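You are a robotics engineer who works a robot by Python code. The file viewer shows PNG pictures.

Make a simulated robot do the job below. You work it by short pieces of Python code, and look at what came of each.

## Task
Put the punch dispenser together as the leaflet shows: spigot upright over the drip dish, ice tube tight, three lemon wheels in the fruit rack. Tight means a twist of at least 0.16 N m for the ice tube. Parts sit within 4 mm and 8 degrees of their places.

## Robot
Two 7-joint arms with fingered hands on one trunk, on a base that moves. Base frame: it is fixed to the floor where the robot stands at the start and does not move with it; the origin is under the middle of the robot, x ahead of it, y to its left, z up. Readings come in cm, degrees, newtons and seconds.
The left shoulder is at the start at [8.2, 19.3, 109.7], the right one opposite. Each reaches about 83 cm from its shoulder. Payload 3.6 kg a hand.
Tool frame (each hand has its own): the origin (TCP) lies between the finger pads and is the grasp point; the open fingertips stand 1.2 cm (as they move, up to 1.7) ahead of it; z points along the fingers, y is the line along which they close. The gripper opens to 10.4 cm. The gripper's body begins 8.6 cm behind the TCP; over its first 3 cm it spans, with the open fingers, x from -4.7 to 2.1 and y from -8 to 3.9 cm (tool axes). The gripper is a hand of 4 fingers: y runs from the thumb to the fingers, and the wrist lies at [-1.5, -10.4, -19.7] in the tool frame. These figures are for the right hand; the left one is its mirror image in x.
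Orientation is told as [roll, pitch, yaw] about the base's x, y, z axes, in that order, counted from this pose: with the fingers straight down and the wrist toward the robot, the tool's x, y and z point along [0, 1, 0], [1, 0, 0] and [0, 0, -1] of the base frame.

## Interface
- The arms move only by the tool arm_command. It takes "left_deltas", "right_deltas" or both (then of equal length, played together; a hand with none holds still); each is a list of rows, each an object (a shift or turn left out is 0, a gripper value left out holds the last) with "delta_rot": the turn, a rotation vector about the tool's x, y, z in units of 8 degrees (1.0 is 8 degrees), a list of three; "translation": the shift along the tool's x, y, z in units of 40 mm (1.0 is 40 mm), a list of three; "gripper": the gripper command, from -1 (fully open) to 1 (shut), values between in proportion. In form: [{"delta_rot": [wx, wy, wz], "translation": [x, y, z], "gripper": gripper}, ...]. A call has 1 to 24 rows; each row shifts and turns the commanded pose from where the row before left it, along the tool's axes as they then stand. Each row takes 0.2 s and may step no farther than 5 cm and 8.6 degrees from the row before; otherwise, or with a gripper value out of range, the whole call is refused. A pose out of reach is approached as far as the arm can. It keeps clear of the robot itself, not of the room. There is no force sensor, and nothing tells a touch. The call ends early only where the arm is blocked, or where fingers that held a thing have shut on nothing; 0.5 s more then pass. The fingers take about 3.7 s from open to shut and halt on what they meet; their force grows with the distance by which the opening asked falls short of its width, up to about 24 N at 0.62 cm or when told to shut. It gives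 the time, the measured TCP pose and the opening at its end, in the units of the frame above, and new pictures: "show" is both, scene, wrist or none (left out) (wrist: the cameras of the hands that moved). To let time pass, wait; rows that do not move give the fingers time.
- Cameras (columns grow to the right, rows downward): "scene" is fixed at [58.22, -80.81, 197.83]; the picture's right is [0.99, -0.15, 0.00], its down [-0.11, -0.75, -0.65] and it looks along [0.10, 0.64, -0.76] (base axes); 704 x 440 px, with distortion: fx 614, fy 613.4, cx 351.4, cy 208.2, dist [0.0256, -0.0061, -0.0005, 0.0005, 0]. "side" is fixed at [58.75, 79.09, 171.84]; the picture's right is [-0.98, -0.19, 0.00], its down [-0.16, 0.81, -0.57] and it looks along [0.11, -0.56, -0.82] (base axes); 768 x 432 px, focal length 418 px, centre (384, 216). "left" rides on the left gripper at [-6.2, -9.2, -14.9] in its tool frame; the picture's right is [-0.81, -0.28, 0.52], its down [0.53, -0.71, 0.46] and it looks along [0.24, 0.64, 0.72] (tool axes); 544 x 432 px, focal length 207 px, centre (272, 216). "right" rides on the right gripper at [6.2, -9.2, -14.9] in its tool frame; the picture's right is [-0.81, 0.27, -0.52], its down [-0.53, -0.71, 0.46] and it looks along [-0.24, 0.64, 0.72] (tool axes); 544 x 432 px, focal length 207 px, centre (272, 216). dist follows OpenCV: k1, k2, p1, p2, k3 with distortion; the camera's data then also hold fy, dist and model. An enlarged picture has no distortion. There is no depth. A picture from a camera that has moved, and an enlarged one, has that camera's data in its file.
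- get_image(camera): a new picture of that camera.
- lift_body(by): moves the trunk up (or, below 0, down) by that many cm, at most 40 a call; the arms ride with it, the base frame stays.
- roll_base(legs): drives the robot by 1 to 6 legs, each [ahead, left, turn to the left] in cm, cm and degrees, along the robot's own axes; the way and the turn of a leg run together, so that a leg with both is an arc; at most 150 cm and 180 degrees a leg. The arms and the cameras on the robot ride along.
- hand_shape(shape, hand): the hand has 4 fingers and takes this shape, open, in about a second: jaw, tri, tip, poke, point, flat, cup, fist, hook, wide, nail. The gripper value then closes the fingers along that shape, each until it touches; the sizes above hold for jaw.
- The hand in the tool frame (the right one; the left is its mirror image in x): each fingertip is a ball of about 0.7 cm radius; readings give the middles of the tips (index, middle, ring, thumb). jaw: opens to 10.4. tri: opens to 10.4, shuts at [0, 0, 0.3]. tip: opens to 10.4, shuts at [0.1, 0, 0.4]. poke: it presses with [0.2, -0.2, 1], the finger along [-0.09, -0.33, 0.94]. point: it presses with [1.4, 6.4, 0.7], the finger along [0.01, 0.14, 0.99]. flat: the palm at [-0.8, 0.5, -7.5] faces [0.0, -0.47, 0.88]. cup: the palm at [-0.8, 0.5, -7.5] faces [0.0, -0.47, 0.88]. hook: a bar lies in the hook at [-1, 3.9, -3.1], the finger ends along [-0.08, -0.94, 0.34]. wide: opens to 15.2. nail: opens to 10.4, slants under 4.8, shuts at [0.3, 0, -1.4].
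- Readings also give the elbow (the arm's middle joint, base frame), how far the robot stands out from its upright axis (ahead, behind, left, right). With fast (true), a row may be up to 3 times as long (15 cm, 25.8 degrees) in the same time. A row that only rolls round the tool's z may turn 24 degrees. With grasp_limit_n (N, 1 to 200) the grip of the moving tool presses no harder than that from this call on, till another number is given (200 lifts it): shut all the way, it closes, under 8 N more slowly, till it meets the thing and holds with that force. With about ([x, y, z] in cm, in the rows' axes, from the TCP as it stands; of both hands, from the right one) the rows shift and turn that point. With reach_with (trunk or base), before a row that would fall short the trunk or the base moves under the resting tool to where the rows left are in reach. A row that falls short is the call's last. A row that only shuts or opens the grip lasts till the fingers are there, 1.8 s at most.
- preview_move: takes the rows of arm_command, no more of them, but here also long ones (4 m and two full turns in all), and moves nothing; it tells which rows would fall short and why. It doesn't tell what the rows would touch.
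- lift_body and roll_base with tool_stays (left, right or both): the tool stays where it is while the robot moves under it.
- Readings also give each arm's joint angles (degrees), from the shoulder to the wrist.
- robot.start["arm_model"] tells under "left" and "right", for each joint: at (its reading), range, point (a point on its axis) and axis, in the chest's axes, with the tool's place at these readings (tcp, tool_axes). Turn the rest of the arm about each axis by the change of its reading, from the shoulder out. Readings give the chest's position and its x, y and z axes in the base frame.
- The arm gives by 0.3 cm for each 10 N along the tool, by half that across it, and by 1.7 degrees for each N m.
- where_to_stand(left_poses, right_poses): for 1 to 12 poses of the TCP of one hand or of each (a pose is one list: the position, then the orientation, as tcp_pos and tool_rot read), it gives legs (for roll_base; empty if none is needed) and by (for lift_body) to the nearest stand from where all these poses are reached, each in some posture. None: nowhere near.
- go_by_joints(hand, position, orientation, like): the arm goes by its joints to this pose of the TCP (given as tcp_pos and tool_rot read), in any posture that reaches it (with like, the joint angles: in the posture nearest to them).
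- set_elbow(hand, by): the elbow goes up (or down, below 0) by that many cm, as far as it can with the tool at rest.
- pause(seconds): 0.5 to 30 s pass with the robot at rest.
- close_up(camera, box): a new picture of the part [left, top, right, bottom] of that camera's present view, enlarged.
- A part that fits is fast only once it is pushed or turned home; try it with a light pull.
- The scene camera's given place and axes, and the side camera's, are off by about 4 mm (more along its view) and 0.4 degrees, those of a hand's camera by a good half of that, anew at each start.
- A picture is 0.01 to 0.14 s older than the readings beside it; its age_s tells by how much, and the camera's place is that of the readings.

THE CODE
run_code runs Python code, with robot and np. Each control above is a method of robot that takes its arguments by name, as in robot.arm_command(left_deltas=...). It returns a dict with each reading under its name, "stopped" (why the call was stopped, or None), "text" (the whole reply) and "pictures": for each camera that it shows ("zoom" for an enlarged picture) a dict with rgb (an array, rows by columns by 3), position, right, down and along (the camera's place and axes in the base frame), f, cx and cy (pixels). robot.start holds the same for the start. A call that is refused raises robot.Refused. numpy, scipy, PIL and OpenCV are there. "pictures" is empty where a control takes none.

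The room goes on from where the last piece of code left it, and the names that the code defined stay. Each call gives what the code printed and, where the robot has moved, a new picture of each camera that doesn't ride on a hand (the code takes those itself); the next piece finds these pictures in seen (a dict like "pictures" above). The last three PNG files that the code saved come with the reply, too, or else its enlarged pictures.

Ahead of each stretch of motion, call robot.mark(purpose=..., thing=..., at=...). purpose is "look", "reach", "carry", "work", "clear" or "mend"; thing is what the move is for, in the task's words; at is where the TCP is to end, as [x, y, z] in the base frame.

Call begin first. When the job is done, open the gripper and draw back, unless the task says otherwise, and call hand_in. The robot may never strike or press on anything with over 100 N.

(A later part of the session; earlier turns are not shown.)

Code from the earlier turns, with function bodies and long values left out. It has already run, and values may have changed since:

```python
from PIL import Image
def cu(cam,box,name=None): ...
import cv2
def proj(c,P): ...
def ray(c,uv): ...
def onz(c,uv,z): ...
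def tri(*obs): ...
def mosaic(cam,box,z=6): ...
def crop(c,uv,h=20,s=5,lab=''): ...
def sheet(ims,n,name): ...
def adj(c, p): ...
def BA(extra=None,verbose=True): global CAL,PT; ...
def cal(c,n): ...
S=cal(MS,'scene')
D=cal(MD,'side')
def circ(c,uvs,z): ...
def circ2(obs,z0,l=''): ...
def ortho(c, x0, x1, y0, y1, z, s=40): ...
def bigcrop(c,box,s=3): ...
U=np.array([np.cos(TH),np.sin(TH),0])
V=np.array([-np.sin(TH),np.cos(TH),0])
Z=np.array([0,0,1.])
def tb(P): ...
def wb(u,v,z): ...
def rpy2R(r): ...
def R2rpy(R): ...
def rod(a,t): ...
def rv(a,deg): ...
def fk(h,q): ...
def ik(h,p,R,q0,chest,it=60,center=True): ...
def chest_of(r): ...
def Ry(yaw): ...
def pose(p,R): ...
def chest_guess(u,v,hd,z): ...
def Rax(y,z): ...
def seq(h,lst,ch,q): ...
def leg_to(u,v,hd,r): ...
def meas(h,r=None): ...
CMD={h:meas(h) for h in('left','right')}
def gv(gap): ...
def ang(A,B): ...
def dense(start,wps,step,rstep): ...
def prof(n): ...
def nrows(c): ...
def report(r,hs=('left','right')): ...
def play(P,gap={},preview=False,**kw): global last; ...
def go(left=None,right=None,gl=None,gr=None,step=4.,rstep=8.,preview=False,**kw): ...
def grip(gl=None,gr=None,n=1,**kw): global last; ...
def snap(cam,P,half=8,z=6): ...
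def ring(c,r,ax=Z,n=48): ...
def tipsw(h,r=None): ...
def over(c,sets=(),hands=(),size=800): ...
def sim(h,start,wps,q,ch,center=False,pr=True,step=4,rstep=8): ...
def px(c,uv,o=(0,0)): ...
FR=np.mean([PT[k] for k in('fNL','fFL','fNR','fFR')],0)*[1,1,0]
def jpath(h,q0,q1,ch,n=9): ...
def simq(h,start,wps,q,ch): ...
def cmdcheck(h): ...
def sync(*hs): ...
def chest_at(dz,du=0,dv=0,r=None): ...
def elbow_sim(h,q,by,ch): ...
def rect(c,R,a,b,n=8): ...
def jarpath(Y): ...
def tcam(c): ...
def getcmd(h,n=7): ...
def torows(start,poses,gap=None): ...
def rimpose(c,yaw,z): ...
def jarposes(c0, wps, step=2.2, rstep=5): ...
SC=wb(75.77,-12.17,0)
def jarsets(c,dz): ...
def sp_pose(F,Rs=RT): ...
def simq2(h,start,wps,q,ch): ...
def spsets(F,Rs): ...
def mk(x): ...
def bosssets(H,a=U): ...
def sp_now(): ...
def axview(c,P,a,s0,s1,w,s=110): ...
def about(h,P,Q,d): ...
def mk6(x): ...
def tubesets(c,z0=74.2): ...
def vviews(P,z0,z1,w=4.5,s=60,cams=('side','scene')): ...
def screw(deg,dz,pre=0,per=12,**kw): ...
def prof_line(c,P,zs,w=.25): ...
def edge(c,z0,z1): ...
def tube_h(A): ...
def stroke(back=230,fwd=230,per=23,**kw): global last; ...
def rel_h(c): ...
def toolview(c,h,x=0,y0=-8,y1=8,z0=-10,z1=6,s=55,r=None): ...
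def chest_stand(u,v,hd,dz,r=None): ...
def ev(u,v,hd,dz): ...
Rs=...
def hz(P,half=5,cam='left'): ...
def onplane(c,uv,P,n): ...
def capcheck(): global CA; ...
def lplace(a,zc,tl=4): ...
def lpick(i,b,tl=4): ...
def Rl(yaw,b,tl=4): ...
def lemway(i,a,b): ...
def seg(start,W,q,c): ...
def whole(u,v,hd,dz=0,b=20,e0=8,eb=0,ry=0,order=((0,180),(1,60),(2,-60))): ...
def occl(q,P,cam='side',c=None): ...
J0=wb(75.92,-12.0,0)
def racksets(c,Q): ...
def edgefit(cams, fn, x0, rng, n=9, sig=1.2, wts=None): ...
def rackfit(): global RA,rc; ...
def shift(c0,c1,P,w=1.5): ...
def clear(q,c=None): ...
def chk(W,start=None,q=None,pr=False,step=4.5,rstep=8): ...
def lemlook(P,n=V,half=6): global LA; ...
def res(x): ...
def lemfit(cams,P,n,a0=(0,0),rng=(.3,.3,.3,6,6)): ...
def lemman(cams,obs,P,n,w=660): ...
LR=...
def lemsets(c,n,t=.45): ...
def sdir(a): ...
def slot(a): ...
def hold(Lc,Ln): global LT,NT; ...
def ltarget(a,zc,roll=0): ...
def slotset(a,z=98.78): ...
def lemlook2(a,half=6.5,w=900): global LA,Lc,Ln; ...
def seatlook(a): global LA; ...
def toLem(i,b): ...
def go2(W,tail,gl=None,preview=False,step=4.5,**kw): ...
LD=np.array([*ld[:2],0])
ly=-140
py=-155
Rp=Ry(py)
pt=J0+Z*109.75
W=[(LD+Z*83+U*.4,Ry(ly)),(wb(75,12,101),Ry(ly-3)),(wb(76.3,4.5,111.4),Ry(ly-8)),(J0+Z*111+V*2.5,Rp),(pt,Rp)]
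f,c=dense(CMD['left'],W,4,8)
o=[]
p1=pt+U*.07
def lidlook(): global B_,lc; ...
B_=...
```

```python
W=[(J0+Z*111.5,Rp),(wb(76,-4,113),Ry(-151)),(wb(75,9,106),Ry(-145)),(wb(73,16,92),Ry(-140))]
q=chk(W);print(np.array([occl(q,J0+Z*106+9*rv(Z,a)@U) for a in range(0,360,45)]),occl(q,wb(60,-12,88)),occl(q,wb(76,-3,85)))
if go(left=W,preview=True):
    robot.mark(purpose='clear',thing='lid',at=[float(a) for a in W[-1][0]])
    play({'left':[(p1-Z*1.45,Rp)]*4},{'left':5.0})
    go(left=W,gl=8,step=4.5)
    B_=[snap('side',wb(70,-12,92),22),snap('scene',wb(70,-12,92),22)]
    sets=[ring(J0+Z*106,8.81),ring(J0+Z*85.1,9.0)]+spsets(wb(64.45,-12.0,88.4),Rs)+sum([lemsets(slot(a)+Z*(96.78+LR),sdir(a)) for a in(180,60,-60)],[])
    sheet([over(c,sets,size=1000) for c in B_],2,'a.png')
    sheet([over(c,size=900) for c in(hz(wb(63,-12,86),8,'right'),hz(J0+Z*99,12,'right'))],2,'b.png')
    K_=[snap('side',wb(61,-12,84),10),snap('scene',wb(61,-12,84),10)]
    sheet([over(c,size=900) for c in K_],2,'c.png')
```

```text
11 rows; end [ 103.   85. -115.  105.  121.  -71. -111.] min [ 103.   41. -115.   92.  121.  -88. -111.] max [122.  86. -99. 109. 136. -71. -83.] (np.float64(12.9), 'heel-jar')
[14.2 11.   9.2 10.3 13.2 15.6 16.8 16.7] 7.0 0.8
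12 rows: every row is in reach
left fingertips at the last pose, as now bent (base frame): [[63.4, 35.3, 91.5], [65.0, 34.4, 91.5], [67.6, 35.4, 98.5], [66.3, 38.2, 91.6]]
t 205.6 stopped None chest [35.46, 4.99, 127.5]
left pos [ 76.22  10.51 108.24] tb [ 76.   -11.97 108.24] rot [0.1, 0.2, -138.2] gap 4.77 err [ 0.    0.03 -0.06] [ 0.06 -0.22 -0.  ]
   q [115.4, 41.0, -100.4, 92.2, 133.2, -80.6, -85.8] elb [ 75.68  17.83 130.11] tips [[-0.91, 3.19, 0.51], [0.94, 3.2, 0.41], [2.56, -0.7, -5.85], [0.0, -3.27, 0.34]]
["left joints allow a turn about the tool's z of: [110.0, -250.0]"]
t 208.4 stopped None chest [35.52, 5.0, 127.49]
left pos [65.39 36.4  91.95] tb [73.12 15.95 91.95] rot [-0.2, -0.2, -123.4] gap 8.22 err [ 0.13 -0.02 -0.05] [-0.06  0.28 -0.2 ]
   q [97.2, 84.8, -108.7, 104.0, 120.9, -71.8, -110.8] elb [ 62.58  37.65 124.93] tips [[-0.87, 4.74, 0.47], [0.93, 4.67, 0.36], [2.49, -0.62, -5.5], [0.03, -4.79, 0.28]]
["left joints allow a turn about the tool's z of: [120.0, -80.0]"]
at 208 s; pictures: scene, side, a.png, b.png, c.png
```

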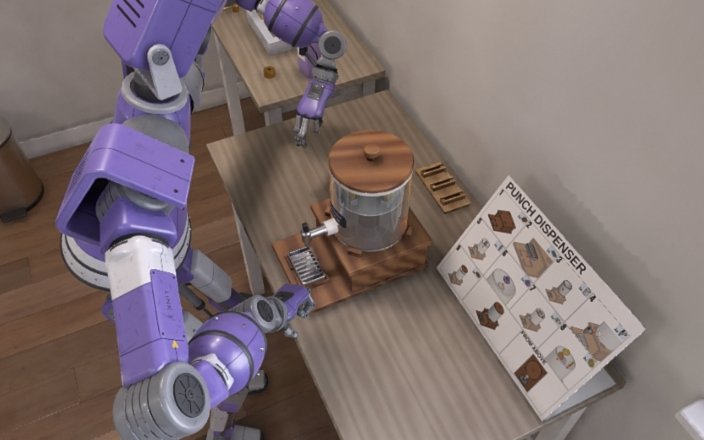

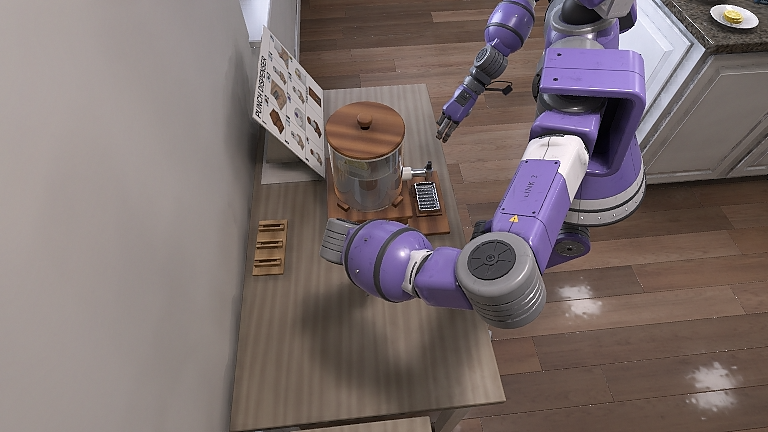

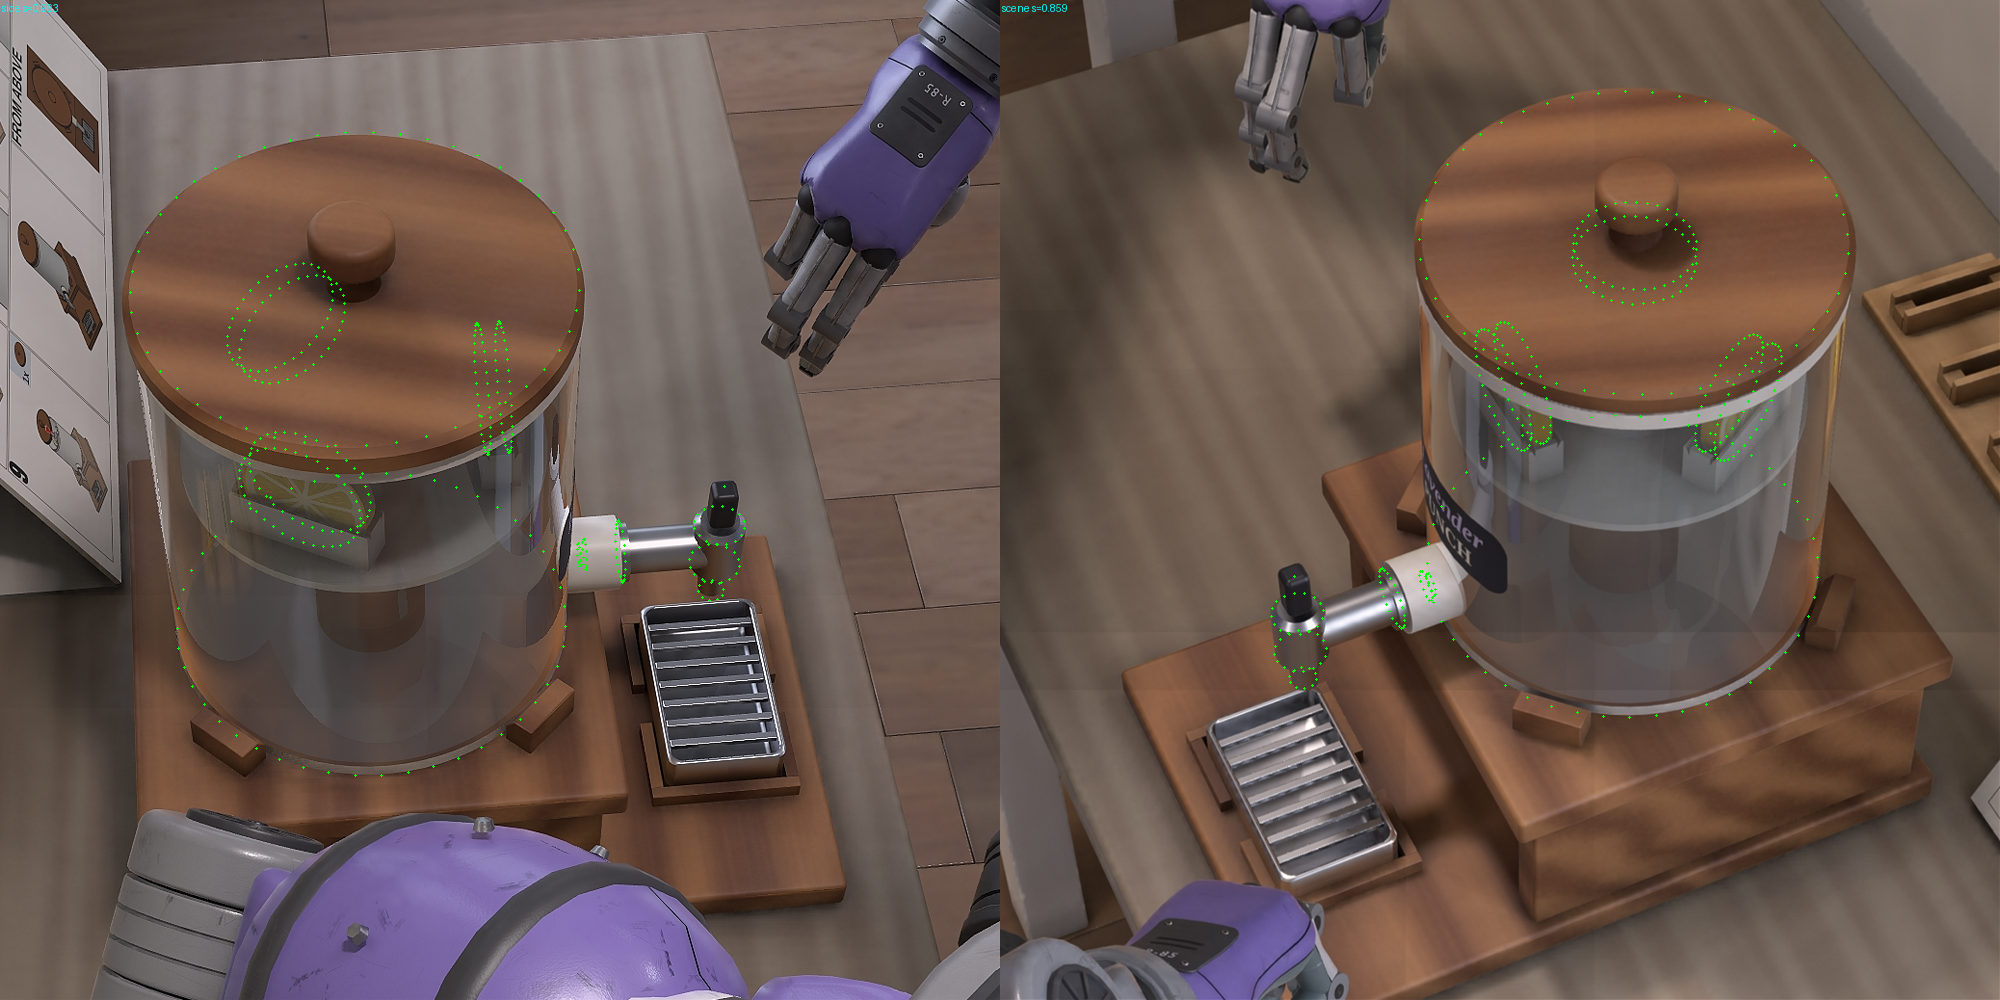

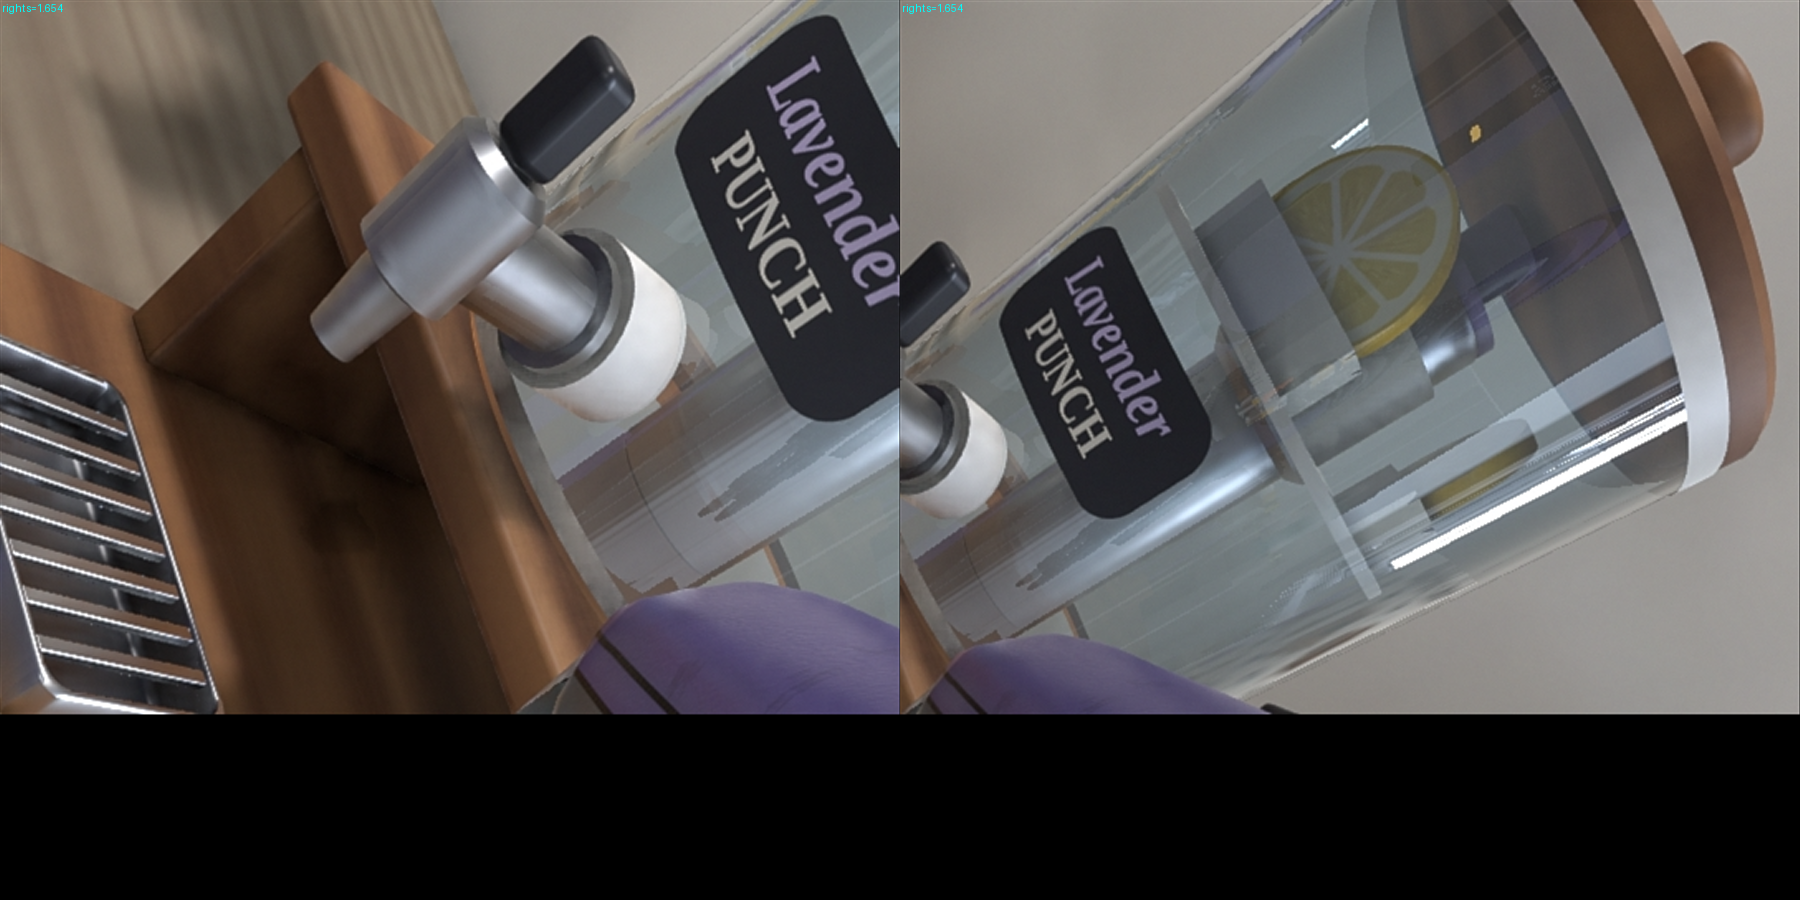

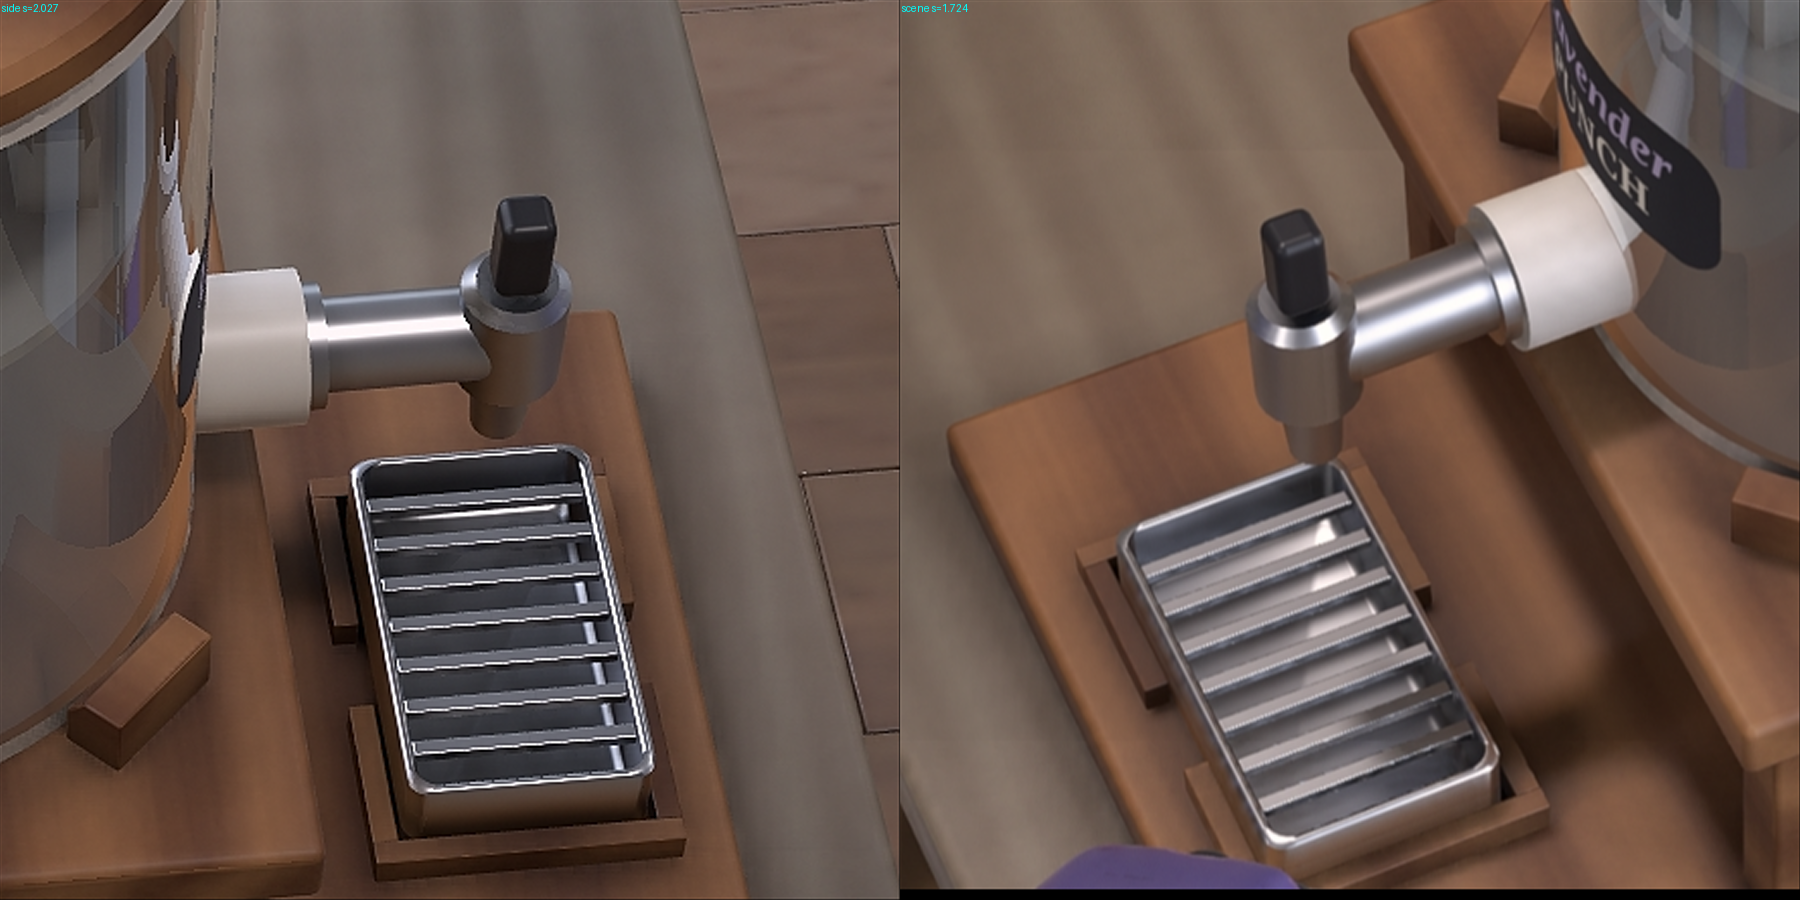

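```python
o=(900,0)
T,e=tri((K_[0],px(K_[0],(526,213))),(K_[1],px(K_[1],(1292,228),o)));print('lever top',tb(T),e)
nz=circ2([(K_[0],px(K_[0],[(472,420),(482,435),(497,439),(513,435),(523,420)])),(K_[1],px(K_[1],[(1291,447),(1302,461),(1318,464),(1333,460),(1342,445)],o))],85.1,'nozzle');N=tb(nz[:3]);print(N,'lean',np.degrees(np.arctan2(*(tb(T)-N)[1:])))
dc=[tb(onz(K_[0],px(K_[0],[(351,463),(584,444),(655,772),(411,795)]),z)).mean(0) for z in(77,78)];ds=[tb(onz(K_[1],px(K_[1],[(1114,532),(1332,453),(1502,762),(1274,850)],o),z)).mean(0) for z in(77,78)]
a=(ds[0][1]-dc[0][1])/((dc[1][1]-dc[0][1])-(ds[1][1]-ds[0][1]));print('dish',dc[0]+a*(dc[1]-dc[0]),ds[0]+a*(ds[1]-ds[0]),'frame',tb(np.r_[FR[:2],0]),FR,'chocks',tb(np.r_[SC[:2],0]),'jar',tb(J0))
# has the stand or anything else moved since the start?
for cam,c0 in(('scene',S),('side',D)):
    for nm,P in(('stand back corner',wb(86,-22.5,85) if cam=='scene' else wb(84,-5,85)),('stand front corner',wb(54.5,-2,75.3)),('leaflet',wb(97,-35,92))):
        c=snap(cam,P,3);uv=np.stack(np.meshgrid(np.arange(c['rgb'].shape[1]),np.arange(c['rgb'].shape[0])),-1).astype(np.float32)
        m=(uv-[c['cx'],c['cy']])*c0['f']/c['f']+[c0['cx'],c0['cy']];r=cv2.remap(c0['rgb'],m[...,0].astype(np.float32),m[...,1].astype(np.float32),cv2.INTER_LINEAR)
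        try: print(cam,nm,shift(dict(c,rgb=r),c,P,2))
        except Exception as ex: print(cam,nm,'no match')
```

```text
lever top [ 60.05 -11.83  92.34] [0.01, 0.01]
nozzle [60.99  5.68 85.17  0.57] 0.03
[ 60.03 -12.19  85.17] lean 2.91493312676699
dish [ 59.33 -12.22  77.94] [ 59.31 -12.22  77.94] frame [ 59.29 -12.14   0.  ] [60.27  5.52  0.  ] chocks [ 75.77 -12.17   0.  ] jar [ 75.92 -12.     0.  ]
scene stand back corner [0.41 0.69]
scene stand front corner [ 0.05 -0.05]
scene leaflet no match
side stand back corner [-0.11 -0.  ]
side stand front corner [-0.05  0.02]
side leaflet [0. 0.]
at 208 s; pictures: 1653_zoom.png, 1656_zoom.png, 1659_zoom.png
```

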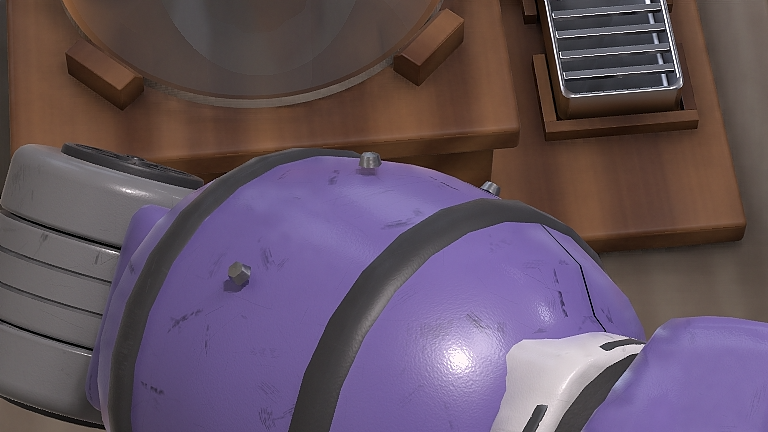

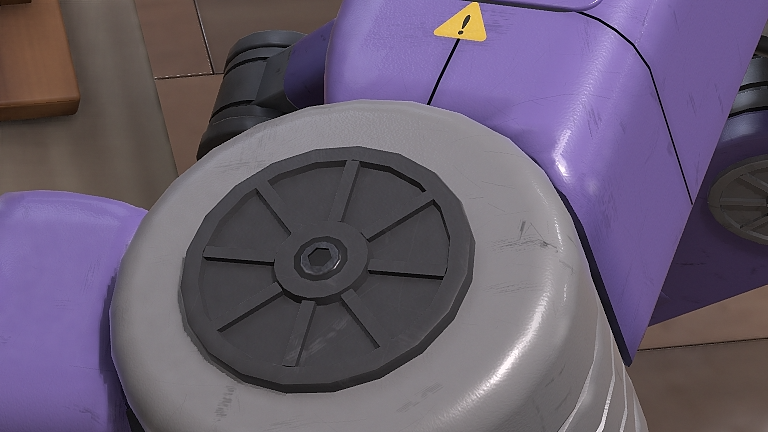

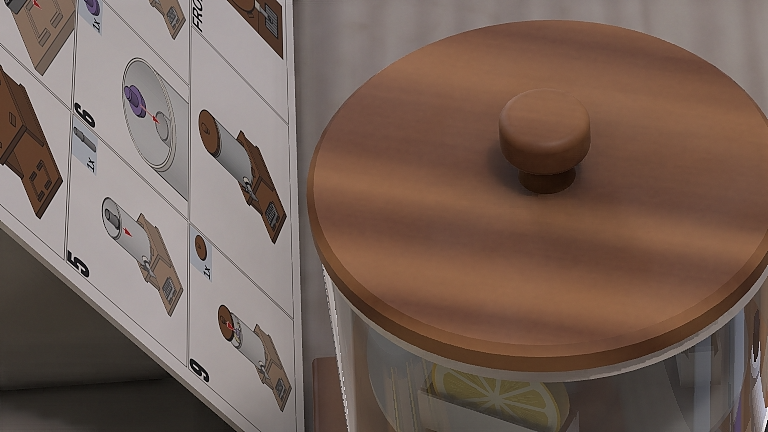

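Request:
hand_in()

```text
Handed in.
```

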